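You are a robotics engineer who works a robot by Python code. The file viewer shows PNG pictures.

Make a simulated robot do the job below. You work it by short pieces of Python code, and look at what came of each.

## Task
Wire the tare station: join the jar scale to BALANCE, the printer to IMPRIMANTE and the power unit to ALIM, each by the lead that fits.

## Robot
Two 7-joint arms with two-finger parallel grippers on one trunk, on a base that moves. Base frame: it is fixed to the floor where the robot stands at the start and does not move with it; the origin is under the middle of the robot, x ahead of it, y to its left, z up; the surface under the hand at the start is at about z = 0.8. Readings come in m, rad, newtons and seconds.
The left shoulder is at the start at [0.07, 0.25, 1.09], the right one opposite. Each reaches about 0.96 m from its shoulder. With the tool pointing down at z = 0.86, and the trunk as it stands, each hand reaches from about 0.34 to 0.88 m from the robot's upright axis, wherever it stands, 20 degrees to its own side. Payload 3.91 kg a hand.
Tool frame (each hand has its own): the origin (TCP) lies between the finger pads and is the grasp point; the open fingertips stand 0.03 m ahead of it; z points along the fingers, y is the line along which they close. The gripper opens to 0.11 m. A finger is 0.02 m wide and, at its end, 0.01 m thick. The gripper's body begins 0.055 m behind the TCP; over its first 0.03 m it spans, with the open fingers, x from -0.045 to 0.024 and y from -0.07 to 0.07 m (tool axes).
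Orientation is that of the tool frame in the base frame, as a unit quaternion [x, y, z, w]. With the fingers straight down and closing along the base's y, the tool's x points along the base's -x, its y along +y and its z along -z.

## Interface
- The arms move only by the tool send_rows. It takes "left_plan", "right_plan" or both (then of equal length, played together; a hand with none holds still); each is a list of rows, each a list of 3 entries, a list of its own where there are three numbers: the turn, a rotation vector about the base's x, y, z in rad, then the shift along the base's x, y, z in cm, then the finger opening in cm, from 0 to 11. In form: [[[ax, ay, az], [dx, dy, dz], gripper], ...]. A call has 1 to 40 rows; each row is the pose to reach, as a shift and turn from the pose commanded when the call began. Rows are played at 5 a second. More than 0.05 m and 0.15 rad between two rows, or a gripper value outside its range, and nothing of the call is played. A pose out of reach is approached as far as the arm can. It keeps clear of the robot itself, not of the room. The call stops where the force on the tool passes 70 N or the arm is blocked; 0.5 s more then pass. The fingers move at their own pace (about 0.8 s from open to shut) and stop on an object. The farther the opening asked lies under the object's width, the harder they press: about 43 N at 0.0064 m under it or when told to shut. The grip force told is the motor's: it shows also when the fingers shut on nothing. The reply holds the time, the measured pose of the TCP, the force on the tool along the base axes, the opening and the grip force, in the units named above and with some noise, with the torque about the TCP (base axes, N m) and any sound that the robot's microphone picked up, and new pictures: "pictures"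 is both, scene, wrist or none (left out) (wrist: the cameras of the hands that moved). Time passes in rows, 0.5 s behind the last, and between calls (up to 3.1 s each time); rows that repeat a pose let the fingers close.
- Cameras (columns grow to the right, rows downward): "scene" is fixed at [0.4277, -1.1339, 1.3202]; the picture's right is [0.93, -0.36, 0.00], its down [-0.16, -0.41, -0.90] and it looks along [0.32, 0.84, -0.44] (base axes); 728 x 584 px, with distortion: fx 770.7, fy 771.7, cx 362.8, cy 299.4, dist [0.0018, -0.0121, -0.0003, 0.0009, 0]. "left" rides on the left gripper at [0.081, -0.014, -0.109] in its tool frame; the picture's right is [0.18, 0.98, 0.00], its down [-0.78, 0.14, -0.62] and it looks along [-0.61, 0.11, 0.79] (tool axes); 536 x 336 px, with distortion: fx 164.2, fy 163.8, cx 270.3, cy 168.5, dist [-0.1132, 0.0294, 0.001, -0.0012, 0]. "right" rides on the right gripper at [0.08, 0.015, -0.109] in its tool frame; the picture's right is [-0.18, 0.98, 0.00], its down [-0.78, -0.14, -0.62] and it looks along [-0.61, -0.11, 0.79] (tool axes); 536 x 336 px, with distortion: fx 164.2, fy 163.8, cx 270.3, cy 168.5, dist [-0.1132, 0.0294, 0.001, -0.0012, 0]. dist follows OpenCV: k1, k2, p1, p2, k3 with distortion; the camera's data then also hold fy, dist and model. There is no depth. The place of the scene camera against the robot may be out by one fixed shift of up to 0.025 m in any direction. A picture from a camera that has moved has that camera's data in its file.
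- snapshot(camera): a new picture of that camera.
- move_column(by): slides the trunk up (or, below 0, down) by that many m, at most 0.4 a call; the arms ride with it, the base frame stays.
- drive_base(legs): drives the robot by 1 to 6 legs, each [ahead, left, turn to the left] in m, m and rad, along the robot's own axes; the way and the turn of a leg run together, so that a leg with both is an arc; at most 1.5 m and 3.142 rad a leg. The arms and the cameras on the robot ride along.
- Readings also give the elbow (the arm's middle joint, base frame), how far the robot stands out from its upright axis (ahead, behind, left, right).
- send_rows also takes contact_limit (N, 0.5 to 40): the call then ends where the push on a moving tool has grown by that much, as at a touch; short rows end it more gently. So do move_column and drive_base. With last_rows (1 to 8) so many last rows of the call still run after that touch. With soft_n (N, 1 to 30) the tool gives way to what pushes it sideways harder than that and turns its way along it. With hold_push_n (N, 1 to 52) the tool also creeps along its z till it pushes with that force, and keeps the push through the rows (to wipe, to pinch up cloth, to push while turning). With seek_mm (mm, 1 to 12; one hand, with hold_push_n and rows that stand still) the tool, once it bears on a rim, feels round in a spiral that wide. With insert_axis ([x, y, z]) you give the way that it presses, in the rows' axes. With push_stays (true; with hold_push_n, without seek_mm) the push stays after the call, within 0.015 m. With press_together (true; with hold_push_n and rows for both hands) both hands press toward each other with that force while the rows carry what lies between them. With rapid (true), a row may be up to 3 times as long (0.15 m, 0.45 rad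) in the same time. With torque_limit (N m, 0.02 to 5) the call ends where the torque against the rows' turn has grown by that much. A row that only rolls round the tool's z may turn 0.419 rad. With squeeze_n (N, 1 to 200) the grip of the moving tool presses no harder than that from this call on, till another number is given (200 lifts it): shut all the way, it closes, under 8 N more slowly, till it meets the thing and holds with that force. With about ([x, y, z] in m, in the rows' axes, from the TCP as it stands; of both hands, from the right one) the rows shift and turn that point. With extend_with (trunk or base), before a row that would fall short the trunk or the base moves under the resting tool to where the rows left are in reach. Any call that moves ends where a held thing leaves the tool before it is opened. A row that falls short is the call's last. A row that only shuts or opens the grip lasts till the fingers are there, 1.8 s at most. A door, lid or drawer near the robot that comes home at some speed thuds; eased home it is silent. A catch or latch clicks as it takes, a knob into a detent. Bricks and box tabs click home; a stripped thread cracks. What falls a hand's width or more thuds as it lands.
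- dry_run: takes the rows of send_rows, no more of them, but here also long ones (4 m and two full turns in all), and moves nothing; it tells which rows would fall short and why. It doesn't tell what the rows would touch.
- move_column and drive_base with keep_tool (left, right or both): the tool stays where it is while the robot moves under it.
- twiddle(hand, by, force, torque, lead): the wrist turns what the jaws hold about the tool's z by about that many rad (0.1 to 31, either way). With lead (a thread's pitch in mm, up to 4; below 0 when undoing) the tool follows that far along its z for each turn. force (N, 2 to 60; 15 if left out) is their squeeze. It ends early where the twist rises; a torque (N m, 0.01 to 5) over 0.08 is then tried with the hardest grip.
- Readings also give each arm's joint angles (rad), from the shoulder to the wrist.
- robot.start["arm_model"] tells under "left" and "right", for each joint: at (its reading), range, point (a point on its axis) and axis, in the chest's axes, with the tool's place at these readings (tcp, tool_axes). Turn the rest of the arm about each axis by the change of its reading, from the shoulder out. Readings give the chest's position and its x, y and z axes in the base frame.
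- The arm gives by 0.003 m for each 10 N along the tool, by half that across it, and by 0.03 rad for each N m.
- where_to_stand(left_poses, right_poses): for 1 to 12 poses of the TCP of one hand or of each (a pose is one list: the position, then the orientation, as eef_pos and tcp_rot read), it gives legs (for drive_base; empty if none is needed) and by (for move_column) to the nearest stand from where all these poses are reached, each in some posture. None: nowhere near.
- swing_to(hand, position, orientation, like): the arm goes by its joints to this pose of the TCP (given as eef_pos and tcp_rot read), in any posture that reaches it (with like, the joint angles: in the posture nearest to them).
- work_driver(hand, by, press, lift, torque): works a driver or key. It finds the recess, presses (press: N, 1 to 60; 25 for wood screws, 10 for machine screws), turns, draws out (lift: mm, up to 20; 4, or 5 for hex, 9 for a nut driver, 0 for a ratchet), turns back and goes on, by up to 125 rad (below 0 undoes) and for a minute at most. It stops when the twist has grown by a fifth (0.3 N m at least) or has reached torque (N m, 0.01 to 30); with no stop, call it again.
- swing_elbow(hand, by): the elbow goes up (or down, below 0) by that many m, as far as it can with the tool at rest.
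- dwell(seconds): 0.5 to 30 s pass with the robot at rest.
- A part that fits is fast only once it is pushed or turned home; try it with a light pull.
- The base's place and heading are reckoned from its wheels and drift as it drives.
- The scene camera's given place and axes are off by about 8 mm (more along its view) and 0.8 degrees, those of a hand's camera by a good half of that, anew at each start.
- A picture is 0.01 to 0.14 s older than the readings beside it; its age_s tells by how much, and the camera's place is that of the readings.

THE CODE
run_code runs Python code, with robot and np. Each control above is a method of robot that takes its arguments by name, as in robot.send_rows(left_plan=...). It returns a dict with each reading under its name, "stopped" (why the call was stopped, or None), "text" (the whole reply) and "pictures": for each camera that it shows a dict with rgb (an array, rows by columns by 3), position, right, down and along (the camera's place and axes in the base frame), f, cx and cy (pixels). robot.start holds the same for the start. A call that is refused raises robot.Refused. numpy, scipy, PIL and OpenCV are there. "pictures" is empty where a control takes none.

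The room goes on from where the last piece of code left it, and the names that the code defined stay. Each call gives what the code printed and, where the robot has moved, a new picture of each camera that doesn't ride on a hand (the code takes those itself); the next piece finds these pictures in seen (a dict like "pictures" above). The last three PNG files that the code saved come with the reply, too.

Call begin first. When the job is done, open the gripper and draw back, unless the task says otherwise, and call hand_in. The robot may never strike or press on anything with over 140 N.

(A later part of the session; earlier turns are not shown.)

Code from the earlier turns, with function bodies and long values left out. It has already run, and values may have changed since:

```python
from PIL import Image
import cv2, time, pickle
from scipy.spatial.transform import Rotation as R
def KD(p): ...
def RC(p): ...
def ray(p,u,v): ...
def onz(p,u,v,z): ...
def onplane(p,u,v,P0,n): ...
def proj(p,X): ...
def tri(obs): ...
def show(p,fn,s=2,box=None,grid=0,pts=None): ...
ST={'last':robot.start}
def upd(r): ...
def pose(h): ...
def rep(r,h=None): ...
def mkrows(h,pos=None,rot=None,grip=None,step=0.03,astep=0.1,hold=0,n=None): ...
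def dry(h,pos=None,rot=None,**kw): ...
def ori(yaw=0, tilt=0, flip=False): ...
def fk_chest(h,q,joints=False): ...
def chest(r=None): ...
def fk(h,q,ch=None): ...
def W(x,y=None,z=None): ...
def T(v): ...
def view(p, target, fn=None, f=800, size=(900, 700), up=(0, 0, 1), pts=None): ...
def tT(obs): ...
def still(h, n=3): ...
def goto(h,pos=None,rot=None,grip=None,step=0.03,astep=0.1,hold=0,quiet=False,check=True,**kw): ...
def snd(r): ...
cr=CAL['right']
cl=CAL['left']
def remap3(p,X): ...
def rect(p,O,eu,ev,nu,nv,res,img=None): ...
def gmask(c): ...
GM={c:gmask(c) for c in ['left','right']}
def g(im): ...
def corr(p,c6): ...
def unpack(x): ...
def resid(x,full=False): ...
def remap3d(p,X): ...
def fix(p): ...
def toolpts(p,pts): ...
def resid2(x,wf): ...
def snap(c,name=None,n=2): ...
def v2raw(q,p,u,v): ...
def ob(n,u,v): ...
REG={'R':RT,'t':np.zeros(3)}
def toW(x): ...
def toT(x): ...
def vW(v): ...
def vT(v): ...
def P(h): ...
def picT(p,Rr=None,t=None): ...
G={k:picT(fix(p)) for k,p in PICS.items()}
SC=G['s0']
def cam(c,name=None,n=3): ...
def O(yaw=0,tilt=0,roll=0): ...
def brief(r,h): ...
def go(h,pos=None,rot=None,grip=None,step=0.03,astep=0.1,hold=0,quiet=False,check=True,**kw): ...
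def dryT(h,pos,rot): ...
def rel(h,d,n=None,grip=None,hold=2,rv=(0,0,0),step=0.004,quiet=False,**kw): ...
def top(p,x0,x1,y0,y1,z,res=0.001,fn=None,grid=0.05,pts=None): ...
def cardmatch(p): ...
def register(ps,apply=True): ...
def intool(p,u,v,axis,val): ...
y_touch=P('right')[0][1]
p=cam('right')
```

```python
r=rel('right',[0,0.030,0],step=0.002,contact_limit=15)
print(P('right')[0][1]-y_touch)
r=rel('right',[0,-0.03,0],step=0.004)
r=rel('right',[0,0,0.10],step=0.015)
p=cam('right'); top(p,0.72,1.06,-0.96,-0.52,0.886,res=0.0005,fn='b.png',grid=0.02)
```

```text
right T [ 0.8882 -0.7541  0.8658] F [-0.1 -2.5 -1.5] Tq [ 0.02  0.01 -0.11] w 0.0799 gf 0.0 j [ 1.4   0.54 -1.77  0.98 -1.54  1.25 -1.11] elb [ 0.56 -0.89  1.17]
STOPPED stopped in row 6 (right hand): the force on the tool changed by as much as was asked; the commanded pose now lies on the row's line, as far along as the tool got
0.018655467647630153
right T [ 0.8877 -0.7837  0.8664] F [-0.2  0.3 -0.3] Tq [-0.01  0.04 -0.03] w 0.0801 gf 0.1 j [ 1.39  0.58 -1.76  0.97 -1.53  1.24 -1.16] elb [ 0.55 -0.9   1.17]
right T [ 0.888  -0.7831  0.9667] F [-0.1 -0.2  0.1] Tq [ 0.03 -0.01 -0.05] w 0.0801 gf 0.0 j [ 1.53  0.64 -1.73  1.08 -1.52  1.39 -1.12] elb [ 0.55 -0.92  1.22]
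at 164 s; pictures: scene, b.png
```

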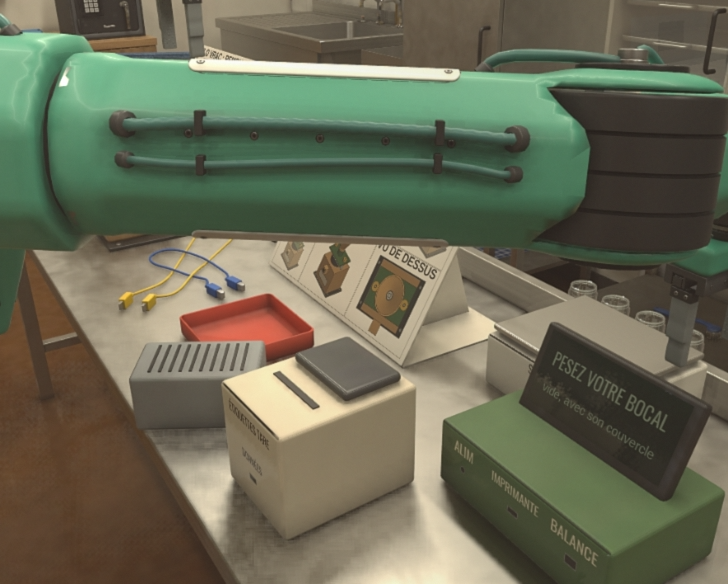

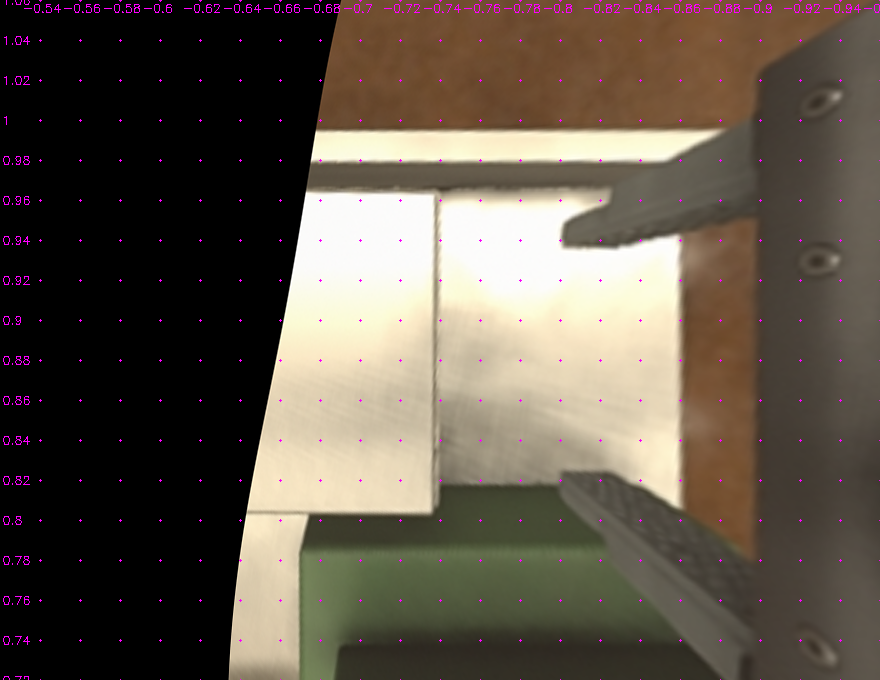

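```python
r=rel('right',[0,0.015,-0.10],step=0.012,contact_limit=8)
r=rel('right',[0,0.014+0.022+0.011,0],step=0.002,contact_limit=38)
print(P('right')[0][1]-y_touch)
r=rel('right',[0,-0.03,0],step=0.004)
r=rel('right',[0,0,0.10],step=0.015)
p=cam('right'); top(p,0.72,1.06,-0.96,-0.52,0.886,res=0.0005,fn='b.png',grid=0.02)
```

```text
right T [ 0.8865 -0.7683  0.8672] F [-0.4 -0.3 -0.1] Tq [ 0.    0.01 -0.02] w 0.0801 gf 0.0 j [ 1.39  0.56 -1.74  0.98 -1.56  1.25 -1.13] elb [ 0.55 -0.9   1.17]
right T [ 0.887  -0.7331  0.8662] F [  0.1 -20.1   0.4] Tq [0.1  0.06 0.05] w 0.0801 gf 0.3 j [ 1.39  0.51 -1.74  0.99 -1.57  1.26 -1.06] elb [ 0.57 -0.88  1.17]
0.039703226611032316
right T [ 0.8868 -0.7519  0.8662] F [ 0.1 -0.1  0.2] Tq [ 0.03 -0.02  0.03] w 0.0801 gf 0.1 j [ 1.4   0.54 -1.78  0.99 -1.53  1.24 -1.1 ] elb [ 0.56 -0.89  1.18]
right T [ 0.8877 -0.7514  0.9659] F [-0.4  0.2  0.2] Tq [ 0.    0.02 -0.02] w 0.0801 gf 0.0 j [ 1.54  0.59 -1.74  1.09 -1.51  1.39 -1.06] elb [ 0.56 -0.91  1.23]
at 178 s; pictures: scene, b.png
```

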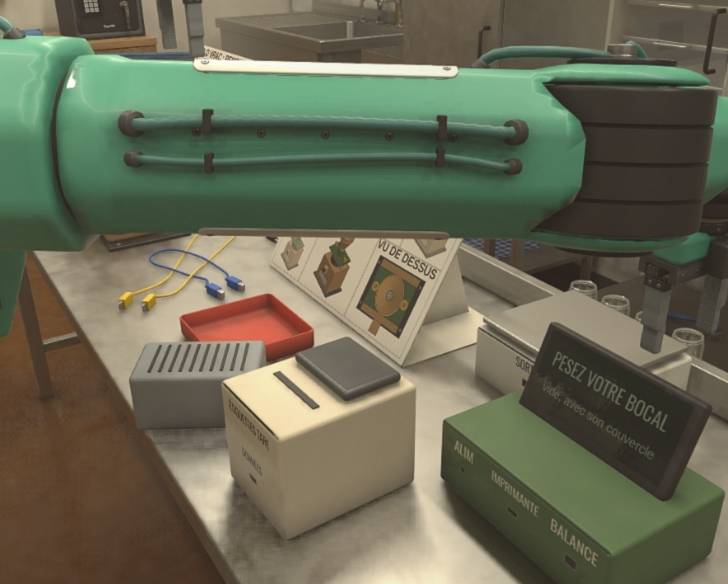

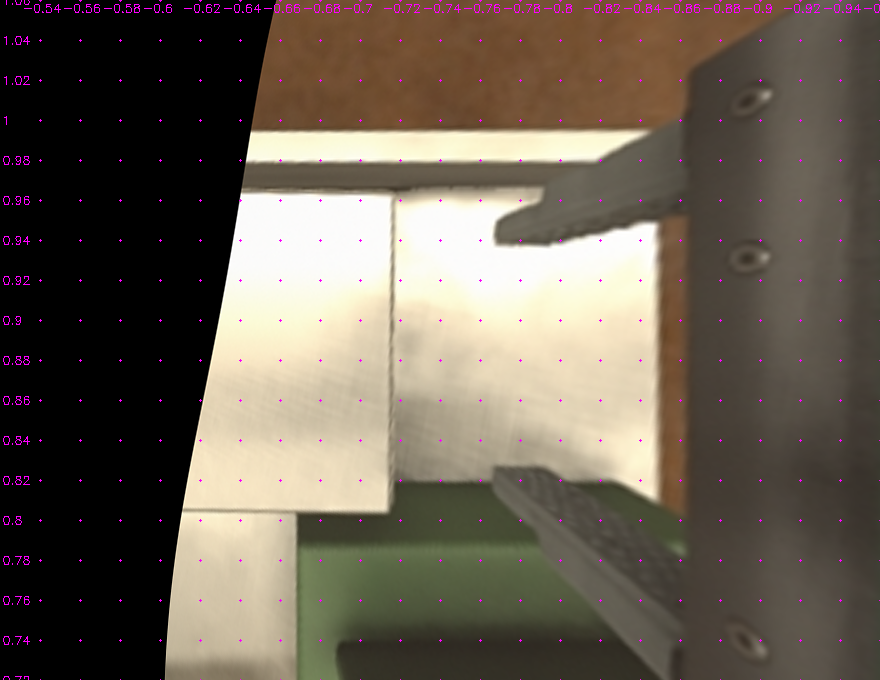

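```python
go('right',[0.87,-0.74,1.08],O(-80,0),quiet=True)
go('right',[0.70,-0.60,1.08],O(-10,15),quiet=True)
go('right',[0.745,-0.605,0.95],O(-5,20),grip=6,hold=2); cam('right','sc1',4)
go('right',[0.765,-0.61,0.885],O(0,25),hold=2,contact_limit=6); cam('right','sc2',4)
go('right',[0.765,-0.605,0.85],O(-8,25),hold=2,contact_limit=6); cam('right','sc3',4)
def face(p,c,yaw=0,w=0.08,h=0.06,res=0.0002,grid=0.01,pts=None):
    # vertical plane through c, outward normal = -heading(yaw); right = to the viewer's right
    e=R.from_euler('z',yaw,degrees=True).apply([0,-1.,0]); dn=np.array([0,0,-1.]); c=np.array(c,float)
    nu=int(round(w/res));nv=int(round(h/res))
    im=np.ascontiguousarray(rect(p,c-e*w/2-dn*h/2,e,dn,nu,nv,res))
    if grid:
        for i in range(-int(w/2/grid),int(w/2/grid)+1):
            for j in range(-int(h/2/grid),int(h/2/grid)+1):
                cv2.circle(im,(int(round(nu/2+i*grid/res)),int(round(nv/2+j*grid/res))),1 if (i or j) else 2,(255,0,255),-1)
    return im
def bright(im,k=1.8): return np.clip(im.astype('f4')*k,0,255).astype('u1')
def save(im,fn): Image.fromarray(im).save(fn)
save(np.hstack([bright(face(G[k],[0.802,-0.622,0.836],h=0.1)) for k in ('sc1','sc2','sc3')]),'a.png')
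show(G['sc3'],'b.png',2)
```

```text
right T [ 0.7461 -0.6062  0.949 ] F [ 0.2 -0.  -0. ] Tq [-0.01  0.    0.03] w 0.0599 gf 0.0 j [ 1.55  0.65 -1.85  1.86 -2.04  1.23 -1.71] elb [ 0.54 -0.93  1.24]
right T [ 0.7656 -0.6082  0.884 ] F [-0.1 -0.   0.1] Tq [ 0.05 -0.01 -0.05] w 0.0599 gf 0.1 j [ 1.44  0.64 -1.9   1.79 -2.23  1.08 -1.74] elb [ 0.54 -0.92  1.2 ]
right T [ 0.7639 -0.6038  0.8516] F [ 0.1 -0.4 -0.2] Tq [-0.01 -0.01 -0.01] w 0.0599 gf 0.1 j [ 1.37  0.59 -1.9   1.73 -2.3   1.12 -1.58] elb [ 0.54 -0.91  1.17]
at 189 s; pictures: scene, a.png, b.png
```

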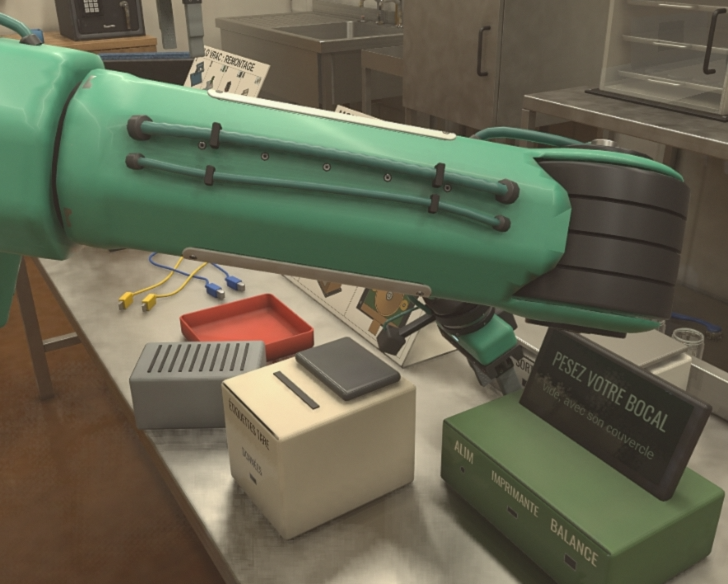

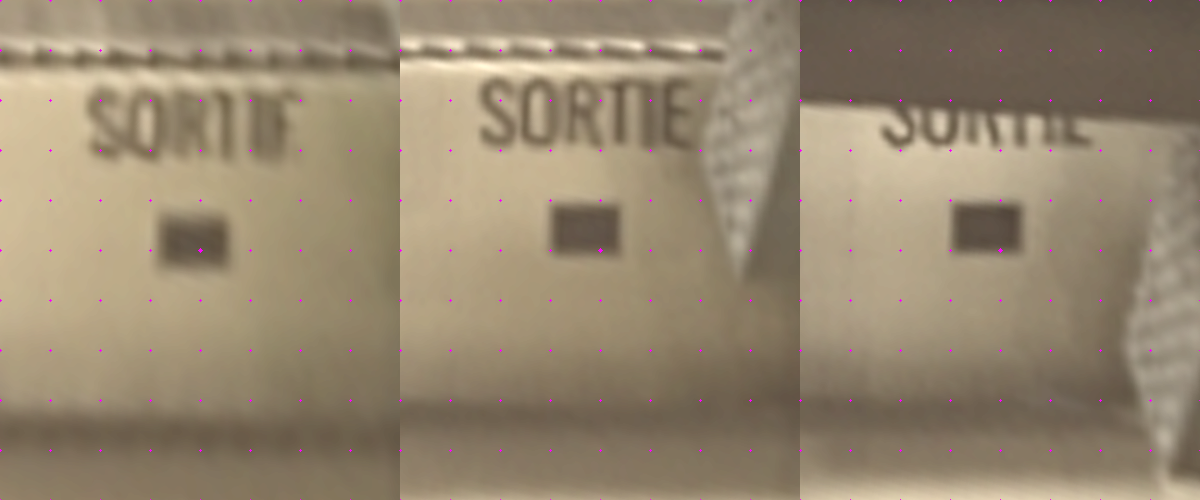

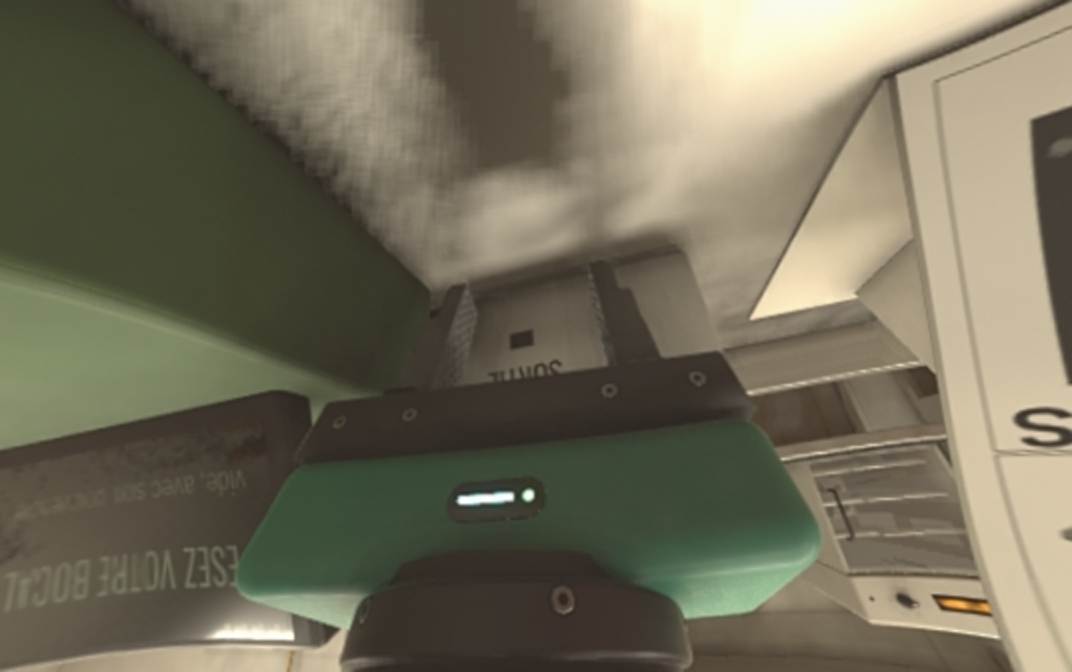

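```python
def sock(p,c,yaw=0,w=0.03,h=0.024,res=0.0001,dbg=False):
    im=g(face(p,c,yaw,w,h,res,grid=0)); im=cv2.GaussianBlur(im,(0,0),3)
    nv,nu=im.shape; bd=np.ones_like(im,bool); bd[15:-15,15:-15]=False
    yy,xx=np.mgrid[:nv,:nu]; A=np.c_[np.ones(bd.sum()),xx[bd],yy[bd]]; k=np.linalg.lstsq(A,im[bd],rcond=None)[0]
    nm=im/(k[0]+k[1]*xx+k[2]*yy); lo=np.percentile(nm,2); m=(nm<(lo+1)/2).astype('u1')
    n,lab,st,cen=cv2.connectedComponentsWithStats(m); i=1+st[1:,4].argmax()
    e=R.from_euler('z',yaw,degrees=True).apply([0,-1.,0]); X=np.array(c)+e*(cen[i][0]*res-w/2)+np.array([0,0,-1.])*(cen[i][1]*res-h/2)
    return X,st[i,2]*res,st[i,3]*res
def socktri(ps,c,yaw=0):
    o=[]
    for p in ps:
        X,w,h=sock(p,c,yaw); print('  ',X,round(w,4),round(h,4)); o.append((p,*proj(p,X)[0]))
    X,e=tri(o); print('tri',X,np.array(e).ravel()); return X
SOC={}
SOC['scale']=socktri([G[k] for k in ('sc1','sc2','sc3')],[0.802,-0.619,0.839])
go('right',[0.75,-0.60,0.96],O(-5,20),quiet=True)
go('right',[0.66,-0.62,1.08],O(0,15),quiet=True)
r=upd(robot.swing_elbow(hand='right',by=0.15)); brief(r,'right')
go('right',[0.57,-0.80,1.04],O(10,20),grip=11,quiet=True)
go('right',[0.59,-0.81,0.94],O(10,25),hold=2); cam('right','st1',4)
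go('right',[0.59,-0.82,0.885],O(5,35),hold=2,contact_limit=6); cam('right','st2',4)
show(G['st2'],'b.png',2)
save(np.vstack([bright(face(p,[0.637,-0.785,0.838],w=0.26,h=0.09,res=0.00025),1.6) for p in (G['st1'],G['st2'],SC)]),'a.png')
```

```text
[ 0.802  -0.6207  0.8376] 0.014 0.0101
   [ 0.802  -0.619   0.8402] 0.0138 0.01
   [ 0.802  -0.6193  0.8405] 0.014 0.0099
tri [ 0.798  -0.6186  0.8427] [ 0.7  0.1 -0.3 -0.2 -0.6  0.2]
right T [ 0.6595 -0.6211  1.0796] F [-0.5  0.6 -0.1] Tq [-0.03 -0.    0.02] w 0.0599 gf 0.1 j [ 2.22  0.63 -2.3   2.15 -1.57  0.99 -1.74] elb [ 0.49 -0.93  1.44]
right T [ 0.5909 -0.8095  0.94  ] F [0.1 0.  0. ] Tq [-0.   -0.01 -0.01] w 0.1101 gf 0.0 j [ 1.77  1.4  -2.22  2.32 -2.25  0.94 -2.18] elb [ 0.29 -1.09  1.25]
right T [ 0.5896 -0.822   0.8854] F [ 0.5 -0.3 -0.2] Tq [-0.   -0.01  0.04] w 0.1101 gf 0.1 j [ 1.56  1.41 -2.24  2.29 -2.75  0.8  -1.8 ] elb [ 0.29 -1.09  1.23]
at 203 s; pictures: scene, b.png, a.png
```

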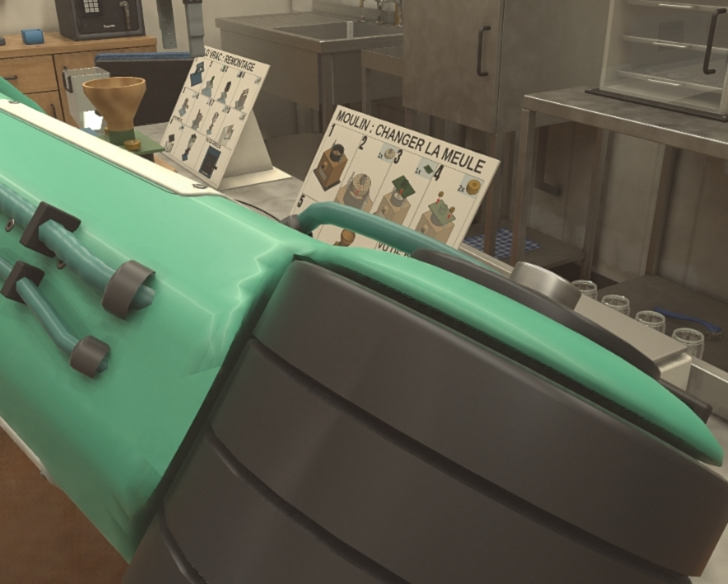

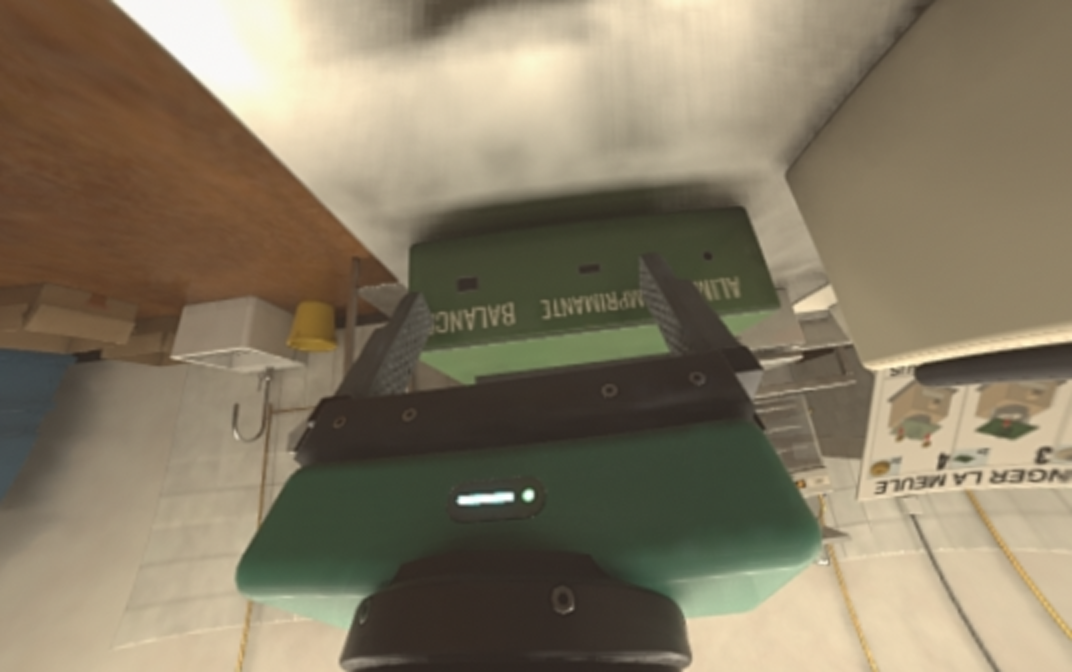

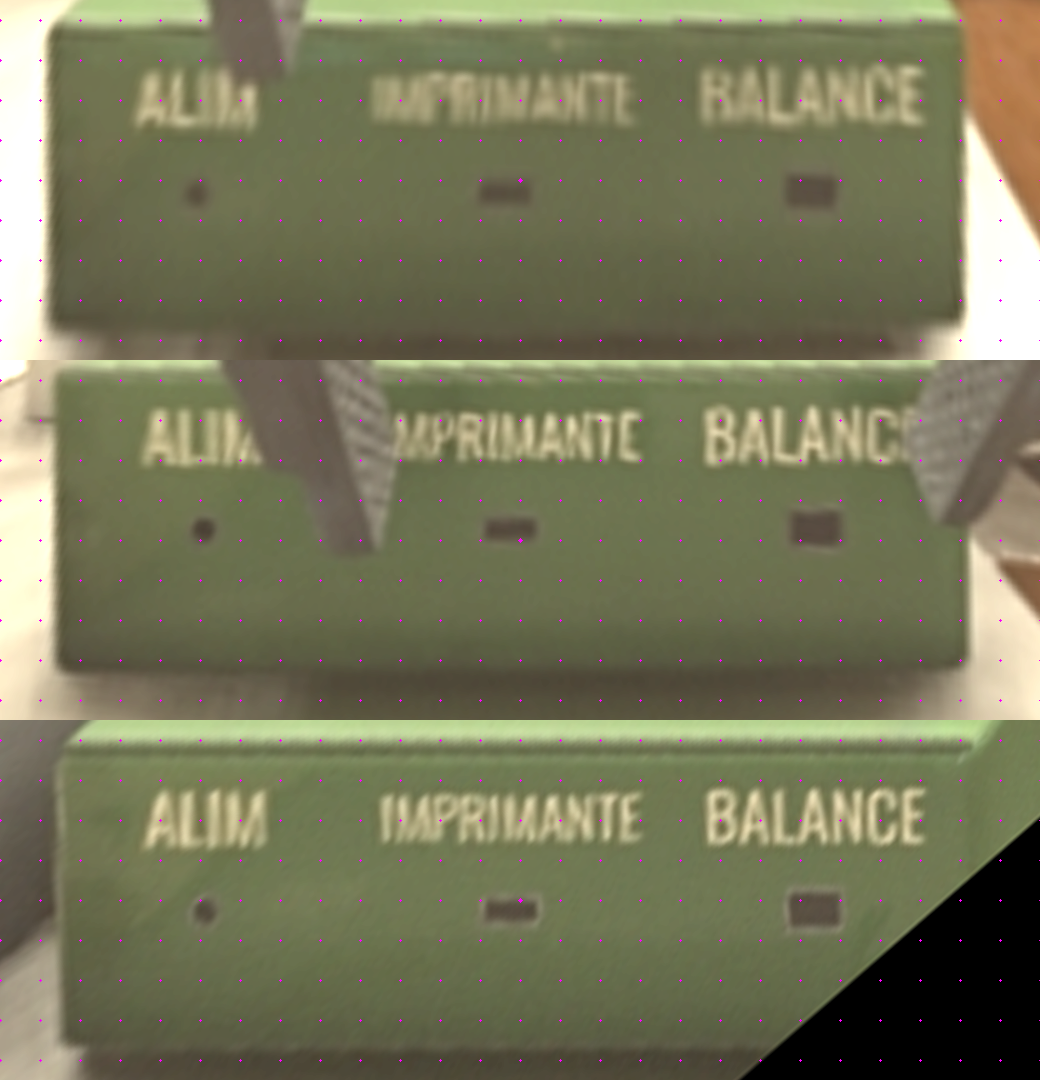

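```python
go('right',[0.58,-0.81,0.99],O(5,25),quiet=True)
go('right',[0.58,-0.62,1.16],O(0,10))
allp={**G,**{'cl%d'%i:picT(fix(p)) for i,p in enumerate(cl)},**{'cr%d'%i:picT(fix(p)) for i,p in enumerate(cr)}}
print(SC['position'])
for k,p in allp.items():
    if p['cam']=='scene': continue
    d=RC(p)@(SC['position']-p['position'])
    if d[2]>0.1:
        uv=proj(p,SC['position'])[0]
        if 0<uv[0]<536 and 0<uv[1]<336: print(k,uv,GM[p['cam']][int(uv[1]),int(uv[0])])
print('wall corner',onz(G['r9'],115,203,0),onz(G['r9'],135,250,0),onz(G['r8'],136,200,0),onz(G['r8'],150,222,0))
print('floor sign',[onz(allp['cr6'],*uv,0) for uv in [(112,131),(160,150)]])
view(G['l3'],SC['position'],'a.png',f=400,pts=[SC['position']])
```

```text
ERR 0.0052 0.002
right T [ 0.5796 -0.615   1.1613] F [-0.9 -0.2 -0.1] Tq [ 0.01 -0.    0.01] w 0.1101 gf 0.1 j [ 2.02  0.81 -1.72  2.28 -1.4   1.49 -1.7 ] elb [ 0.47 -0.98  1.37]
[ 0.2179 -1.2024  1.3381]
l2 [ 26.3602 272.5088] 255
l3 [ 53.6762 289.9161] 255
wall corner [-1.1836 -1.0766  0.    ] [-1.1887 -1.6025  0.    ] [-1.2121 -1.0819  0.    ] [-1.2893 -1.3982  0.    ]
floor sign [array([-0.5858, -1.273 ,  0.    ]), array([-0.2475, -1.4786,  0.    ])]
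at 206 s; pictures: scene, a.png
```

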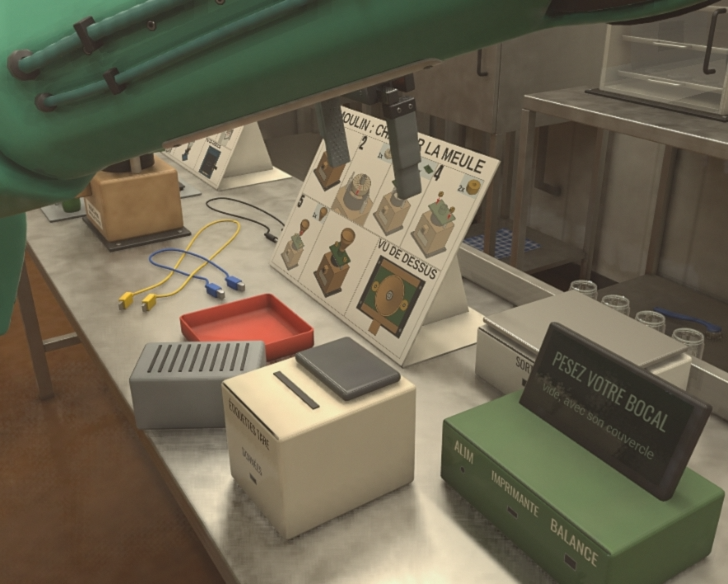

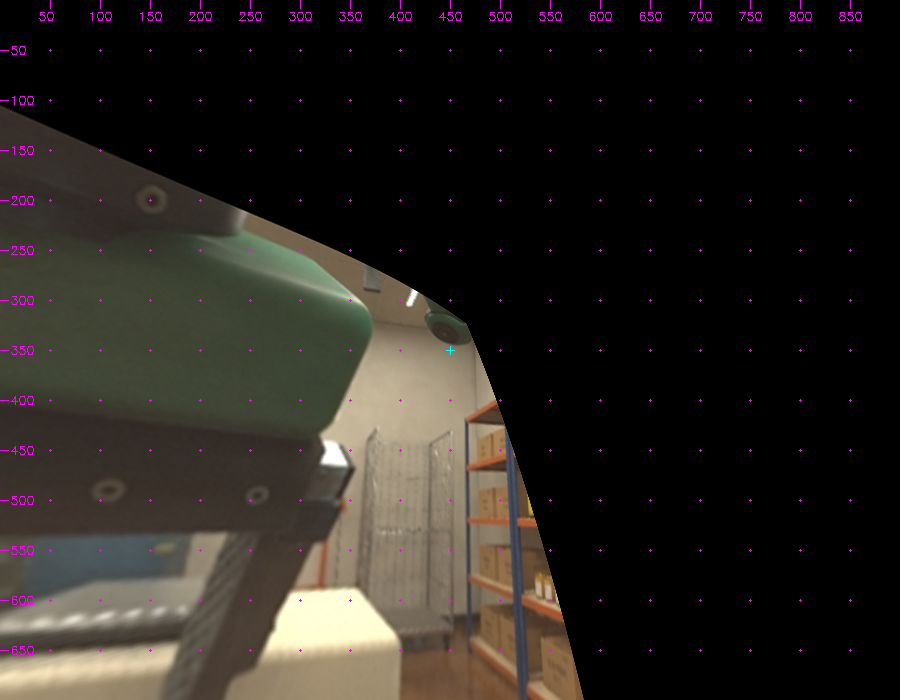

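```python
def base():
    x,y,h=ST['last']['robot x, y, heading']; return toT([x,y,0])[:2],np.degrees(h-REG['R'].as_rotvec()[2])
def drive(dx,dy,dh=0,**kw):
    r=upd(robot.drive_base(legs=[[dx,dy,dh]],**kw)); print('base',base(),r['stopped']); snd(r); return r
drive(-0.22,0)
go('right',[0.37,-0.60,1.0],O(3,20),quiet=True)
go('right',[0.39,-0.605,0.93],O(3,20),hold=2); cam('right','pr1',4)
go('right',[0.40,-0.61,0.865],O(3,25),hold=2,contact_limit=6); cam('right','pr2',4)
go('right',[0.36,-0.60,0.98],O(3,20),quiet=True)
go('right',[0.35,-0.34,0.96],O(-30,20),quiet=True)
go('right',[0.36,-0.345,0.92],O(-30,20),hold=2); cam('right','ps1',4)
go('right',[0.365,-0.345,0.865],O(-30,25),hold=2,contact_limit=6); cam('right','ps2',4)
go('right',[0.35,-0.34,1.0],O(-30,20),quiet=True)
save(np.vstack([np.hstack([bright(face(G[k],[0.447,-0.608,0.845],3,w=0.14,h=0.1,res=0.00025),1.3) for k in ('pr1','pr2')]),np.hstack([bright(face(G[k],[0.404,-0.369,0.84],-30,w=0.14,h=0.1,res=0.00025),1.6) for k in ('ps1','ps2')])]),'a.png')
show(G['ps2'],'b.png',2)
```

```text
base (array([-0.0854, -0.4491]), np.float64(-0.0867596876451826)) None
right T [ 0.3873 -0.6031  0.9288] F [ 0.4  0.2 -0.5] Tq [ 0.    0.02 -0.03] w 0.1101 gf 0.1 j [ 1.59  0.72 -2.02  2.24 -2.22  1.22 -1.5 ] elb [ 0.3  -0.95  1.24]
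right T [ 0.4027 -0.6096  0.8657] F [ 0.6  0.3 -0.3] Tq [-0.01 -0.01 -0.03] w 0.1101 gf 0.0 j [ 1.46  0.72 -2.07  2.15 -2.47  1.15 -1.45] elb [ 0.3  -0.95  1.2 ]
right T [ 0.3603 -0.3442  0.9195] F [ 0.5 -0.1 -0.2] Tq [0. 0. 0.] w 0.1101 gf 0.0 j [ 1.45 -0.05 -1.84  1.76 -1.99  1.6  -0.74] elb [ 0.38 -0.66  1.19]
right T [ 0.366  -0.3451  0.8657] F [ 0.  -0.   0.2] Tq [ 0.03 -0.03  0.01] w 0.1101 gf 0.0 j [ 1.39 -0.09 -1.95  1.7  -2.1   1.56 -0.72] elb [ 0.37 -0.65  1.17]
at 224 s; pictures: scene, a.png, b.png
```

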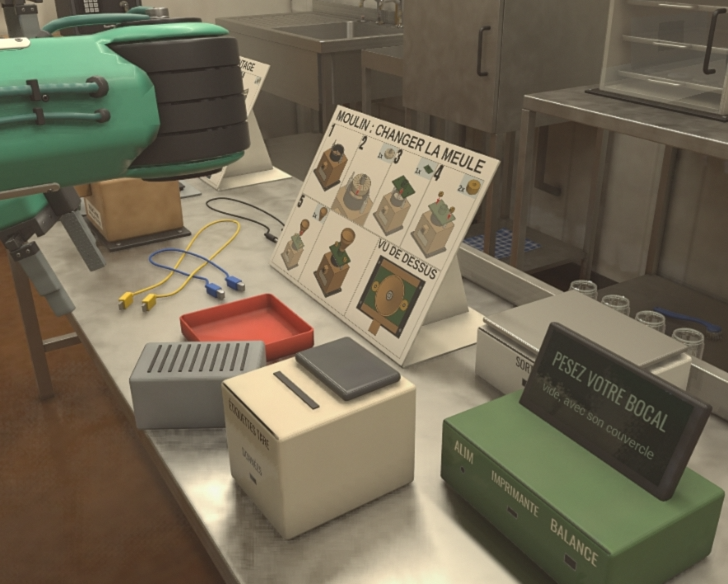

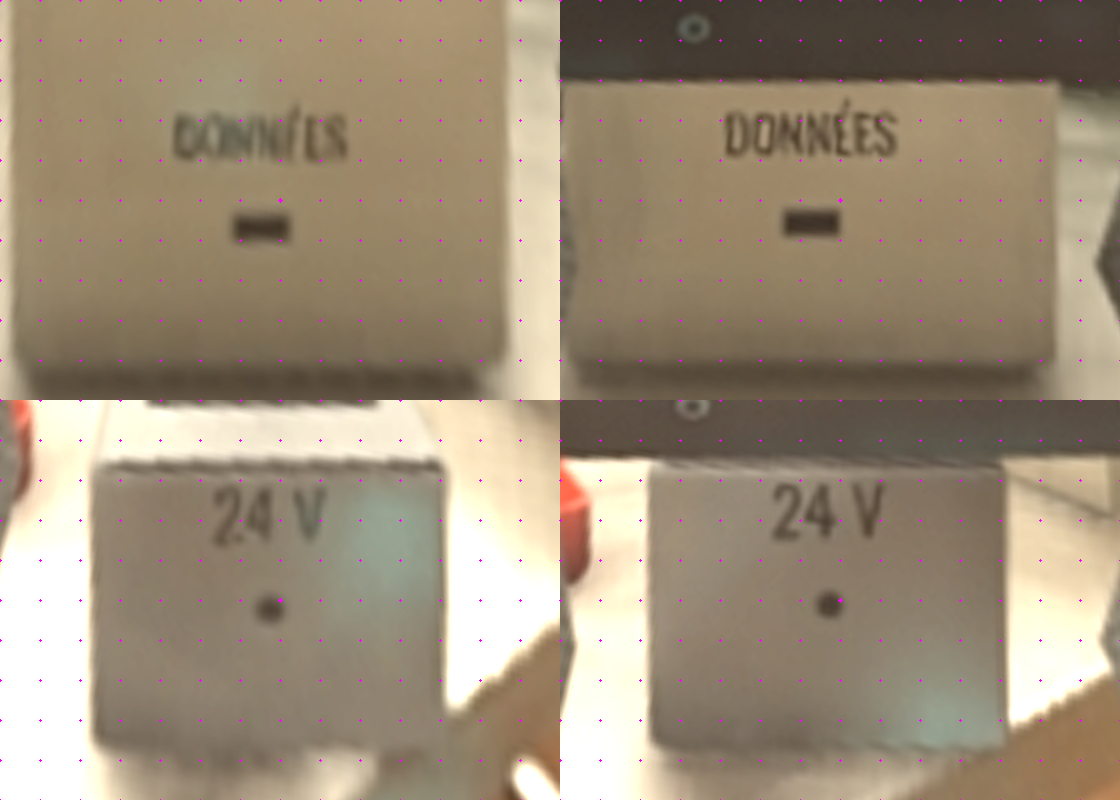

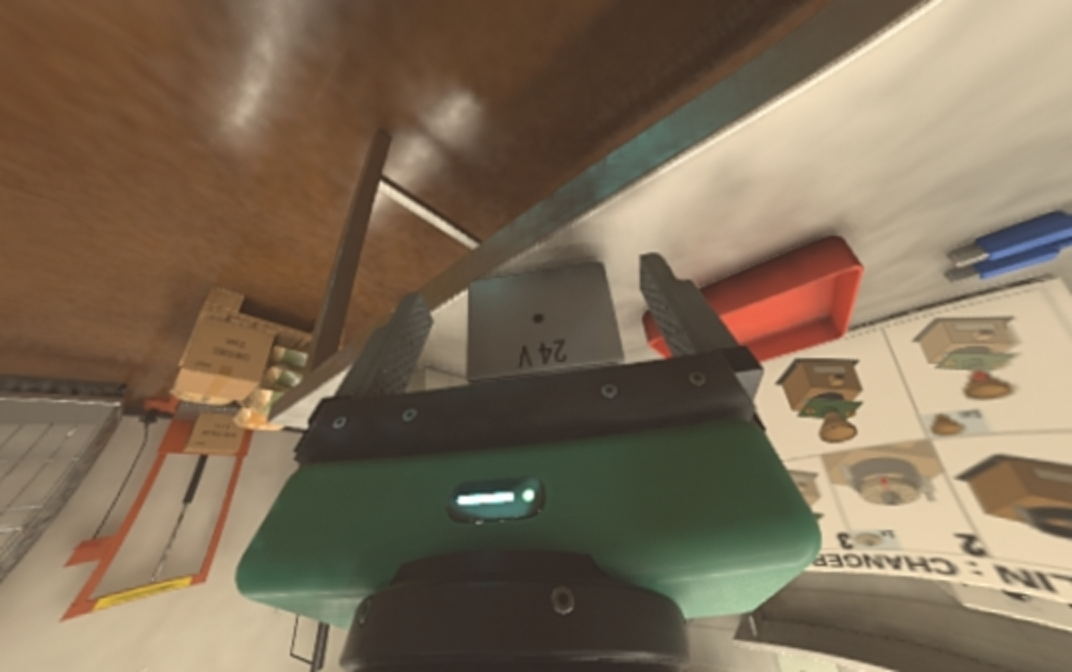

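```python
go('right',[0.38,-0.50,1.10],O(0,20),quiet=True)
drive(0.04,0.40)
go('right',[0.60,-0.25,1.06],O(-15,45),hold=2,quiet=True); p2=cam('right'); register([p2],False)
go('right',[0.45,-0.12,0.98],O(30,20),quiet=True)
go('right',[0.46,-0.10,0.88],O(40,25),hold=2); cam('right','y1',4)
go('right',[0.47,-0.09,0.97],O(20,5),quiet=True)
go('right',[0.57,-0.07,0.90],O(0,0),hold=2); cam('right','y2',4)
view(G['y1'],[0.485,-0.07,0.807],'a.png',f=1300)
top(G['y2'],0.42,0.70,-0.16,0.16,0.807,res=0.0003,fn='b.png',grid=0.02)
show(G['y2'],'c.png',2)
```

```text
base (array([-0.0427, -0.0456]), np.float64(0.25701498943331164)) None
matches [71] dx,dy,dyaw [0.0001 0.0106 0.0003] res 0.06905332802375597
right T [ 0.4615 -0.0998  0.881 ] F [ 0.6  0.6 -0.6] Tq [0.01 0.01 0.01] w 0.1101 gf 0.1 j [ 1.43  0.58 -1.96  2.03 -2.29  0.95 -2.1 ] elb [ 0.37 -0.5   1.19]
right T [ 0.5711 -0.0699  0.9011] F [ 0.2 -0.  -0.5] Tq [-0.03  0.03  0.01] w 0.1101 gf 0.0 j [ 1.47  0.3  -1.82  1.45 -1.64  1.28 -1.96] elb [ 0.41 -0.39  1.2 ]
at 237 s; pictures: scene, a.png, b.png, c.png
```

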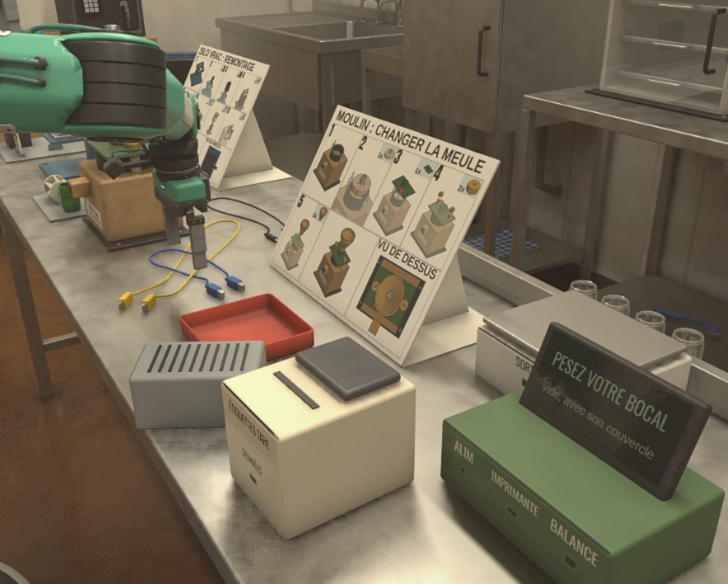

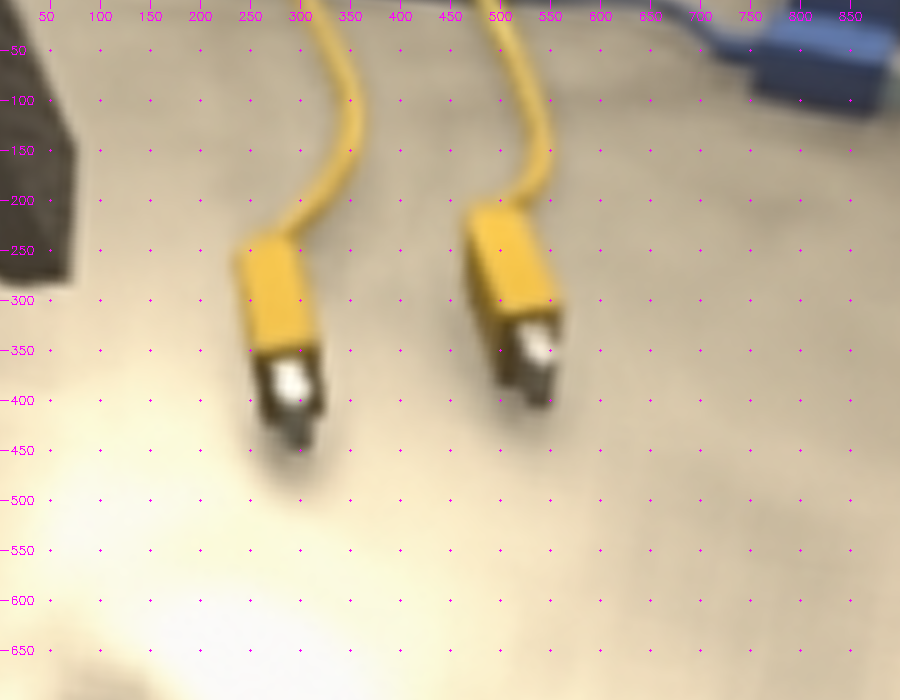

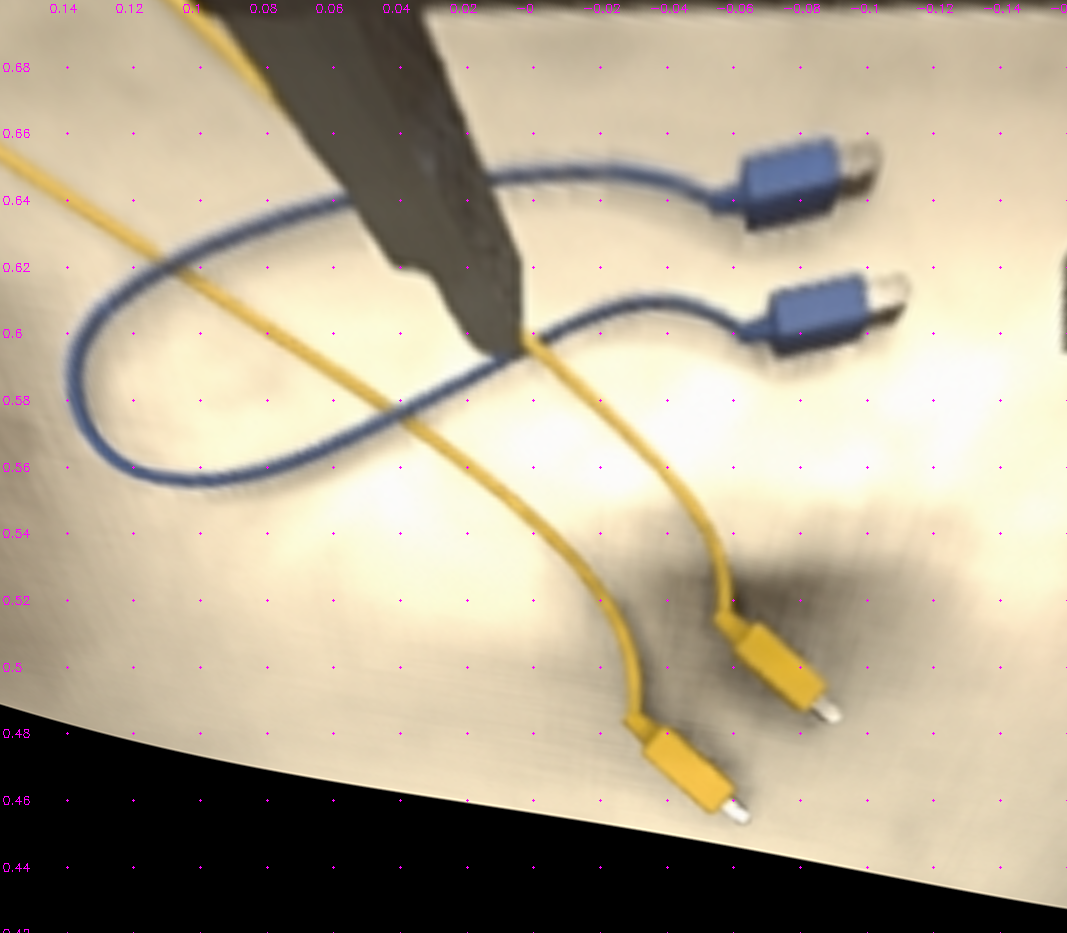

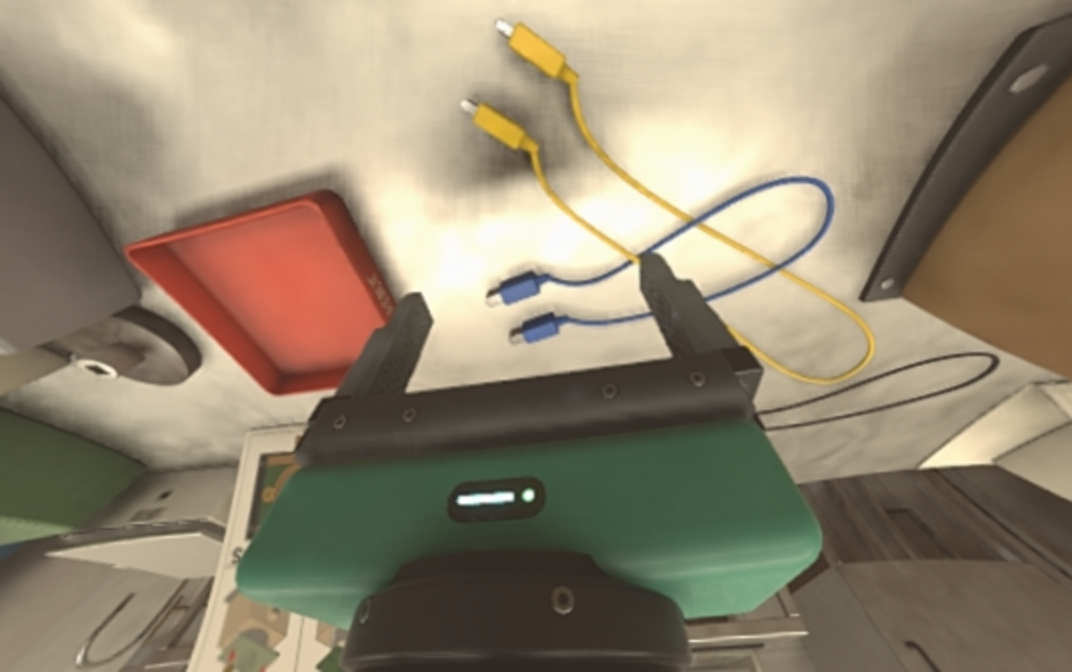

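```python
register([p2],True)
go('right',[0.60,-0.13,0.90],O(50,15),hold=2); cam('right','b1',4)
go('right',[0.625,-0.105,0.875],O(50,5),hold=2,contact_limit=6); cam('right','b2',4)
go('right',[0.62,-0.10,0.94],O(0,0),quiet=True)
go('right',[0.63,-0.14,0.90],O(-77,0),hold=2); cam('right','b3',4)
view(G['b1'],[0.627,-0.105,0.807],'a.png',f=1400,size=(900,600))
save(np.hstack([top(G[k],0.58,0.68,-0.14,-0.04,0.8125,res=0.0002,grid=0.01) for k in ('b2','b3')]),'b.png')
show(cam('scene'),'c.png',7,box=(105,260,260,325))
```

```text
matches [71] dx,dy,dyaw [0.0001 0.0106 0.0003] res 0.06905332802375597
right T [ 0.5996 -0.1294  0.9   ] F [ 0.1 -0.1  0.3] Tq [0.03 0.03 0.01] w 0.1101 gf 0.0 j [ 1.48  0.48 -1.83  1.56 -1.72  1.   -2.88] elb [ 0.39 -0.47  1.2 ]
right T [ 0.6247 -0.1034  0.8747] F [ 0.2 -0.4 -0.4] Tq [ 0.04 -0.02  0.01] w 0.1101 gf 0.1 j [ 1.45  0.31 -1.85  1.31 -1.62  1.14 -2.98] elb [ 0.41 -0.41  1.18]
right T [ 0.632  -0.14    0.9009] F [-0.1  0.2 -0.2] Tq [-0.02 -0.01  0.  ] w 0.1101 gf 0.0 j [ 1.52  0.34 -1.87  1.3  -1.54  1.25 -0.84] elb [ 0.41 -0.42  1.21]
at 247 s; pictures: scene, a.png, b.png, c.png
```

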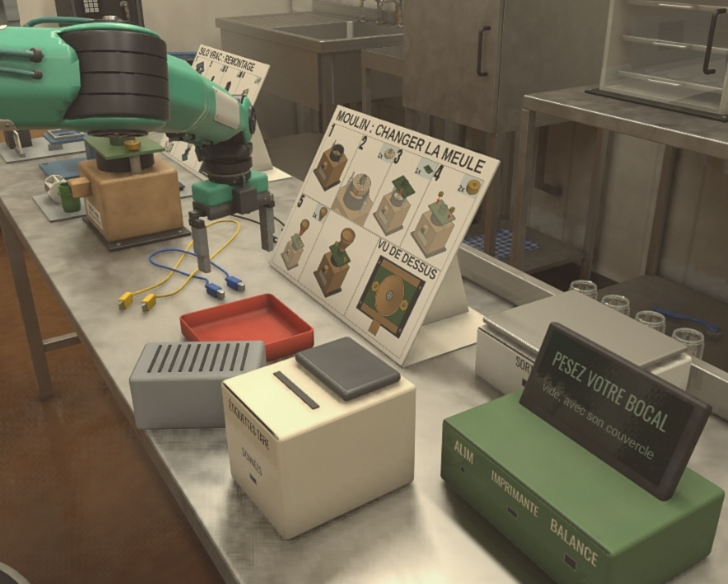

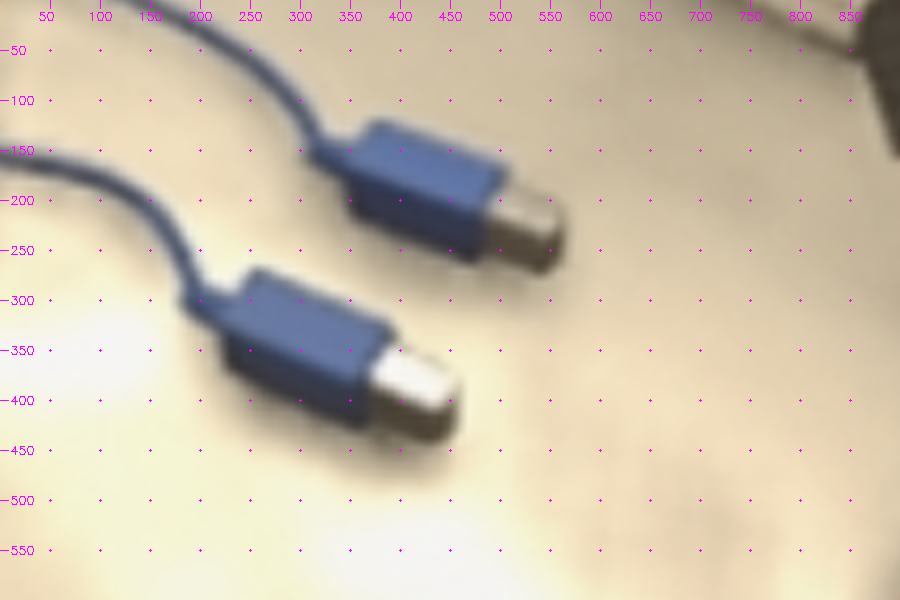

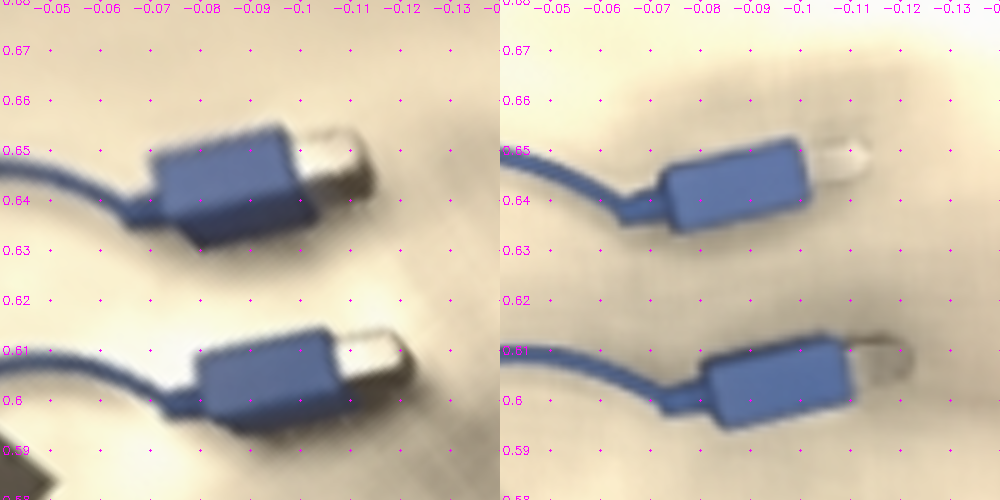

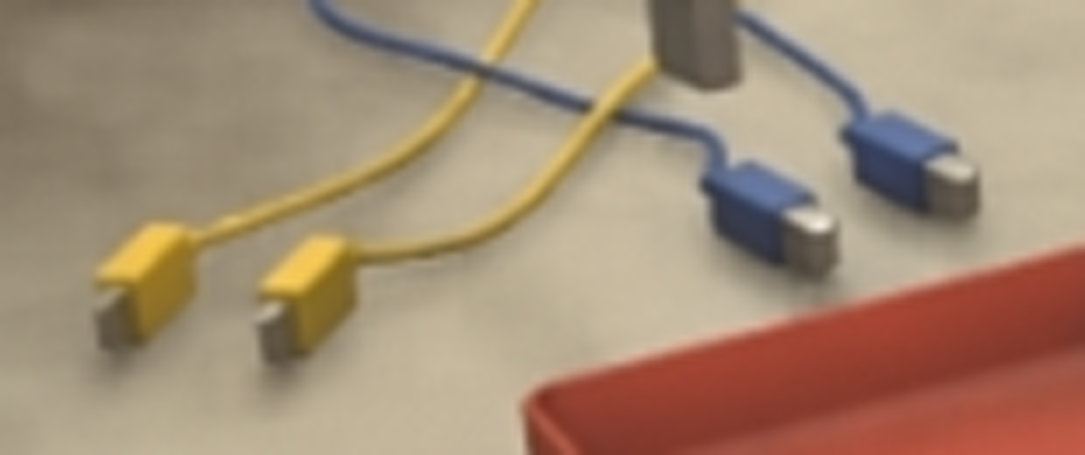

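```python
go('right',[0.63,-0.06,0.91],O(-30,0),quiet=True)
go('right',[0.68,0.02,0.88],O(0,0),hold=2,contact_limit=6); p=cam('right','x1',4)
top(p,0.54,0.70,-0.06,0.16,0.803,res=0.0002,fn='a.png',grid=0.02)
show(p,'b.png',2)
```

```text
right T [0.6786 0.0211 0.8787] F [-0.2  0.2  0.3] Tq [ 0.02  0.02 -0.02] w 0.1101 gf 0.0 j [ 1.4  -0.15 -1.8   0.64 -1.51  1.31 -2.34] elb [ 0.41 -0.23  1.16]
at 256 s; pictures: scene, a.png, b.png
```

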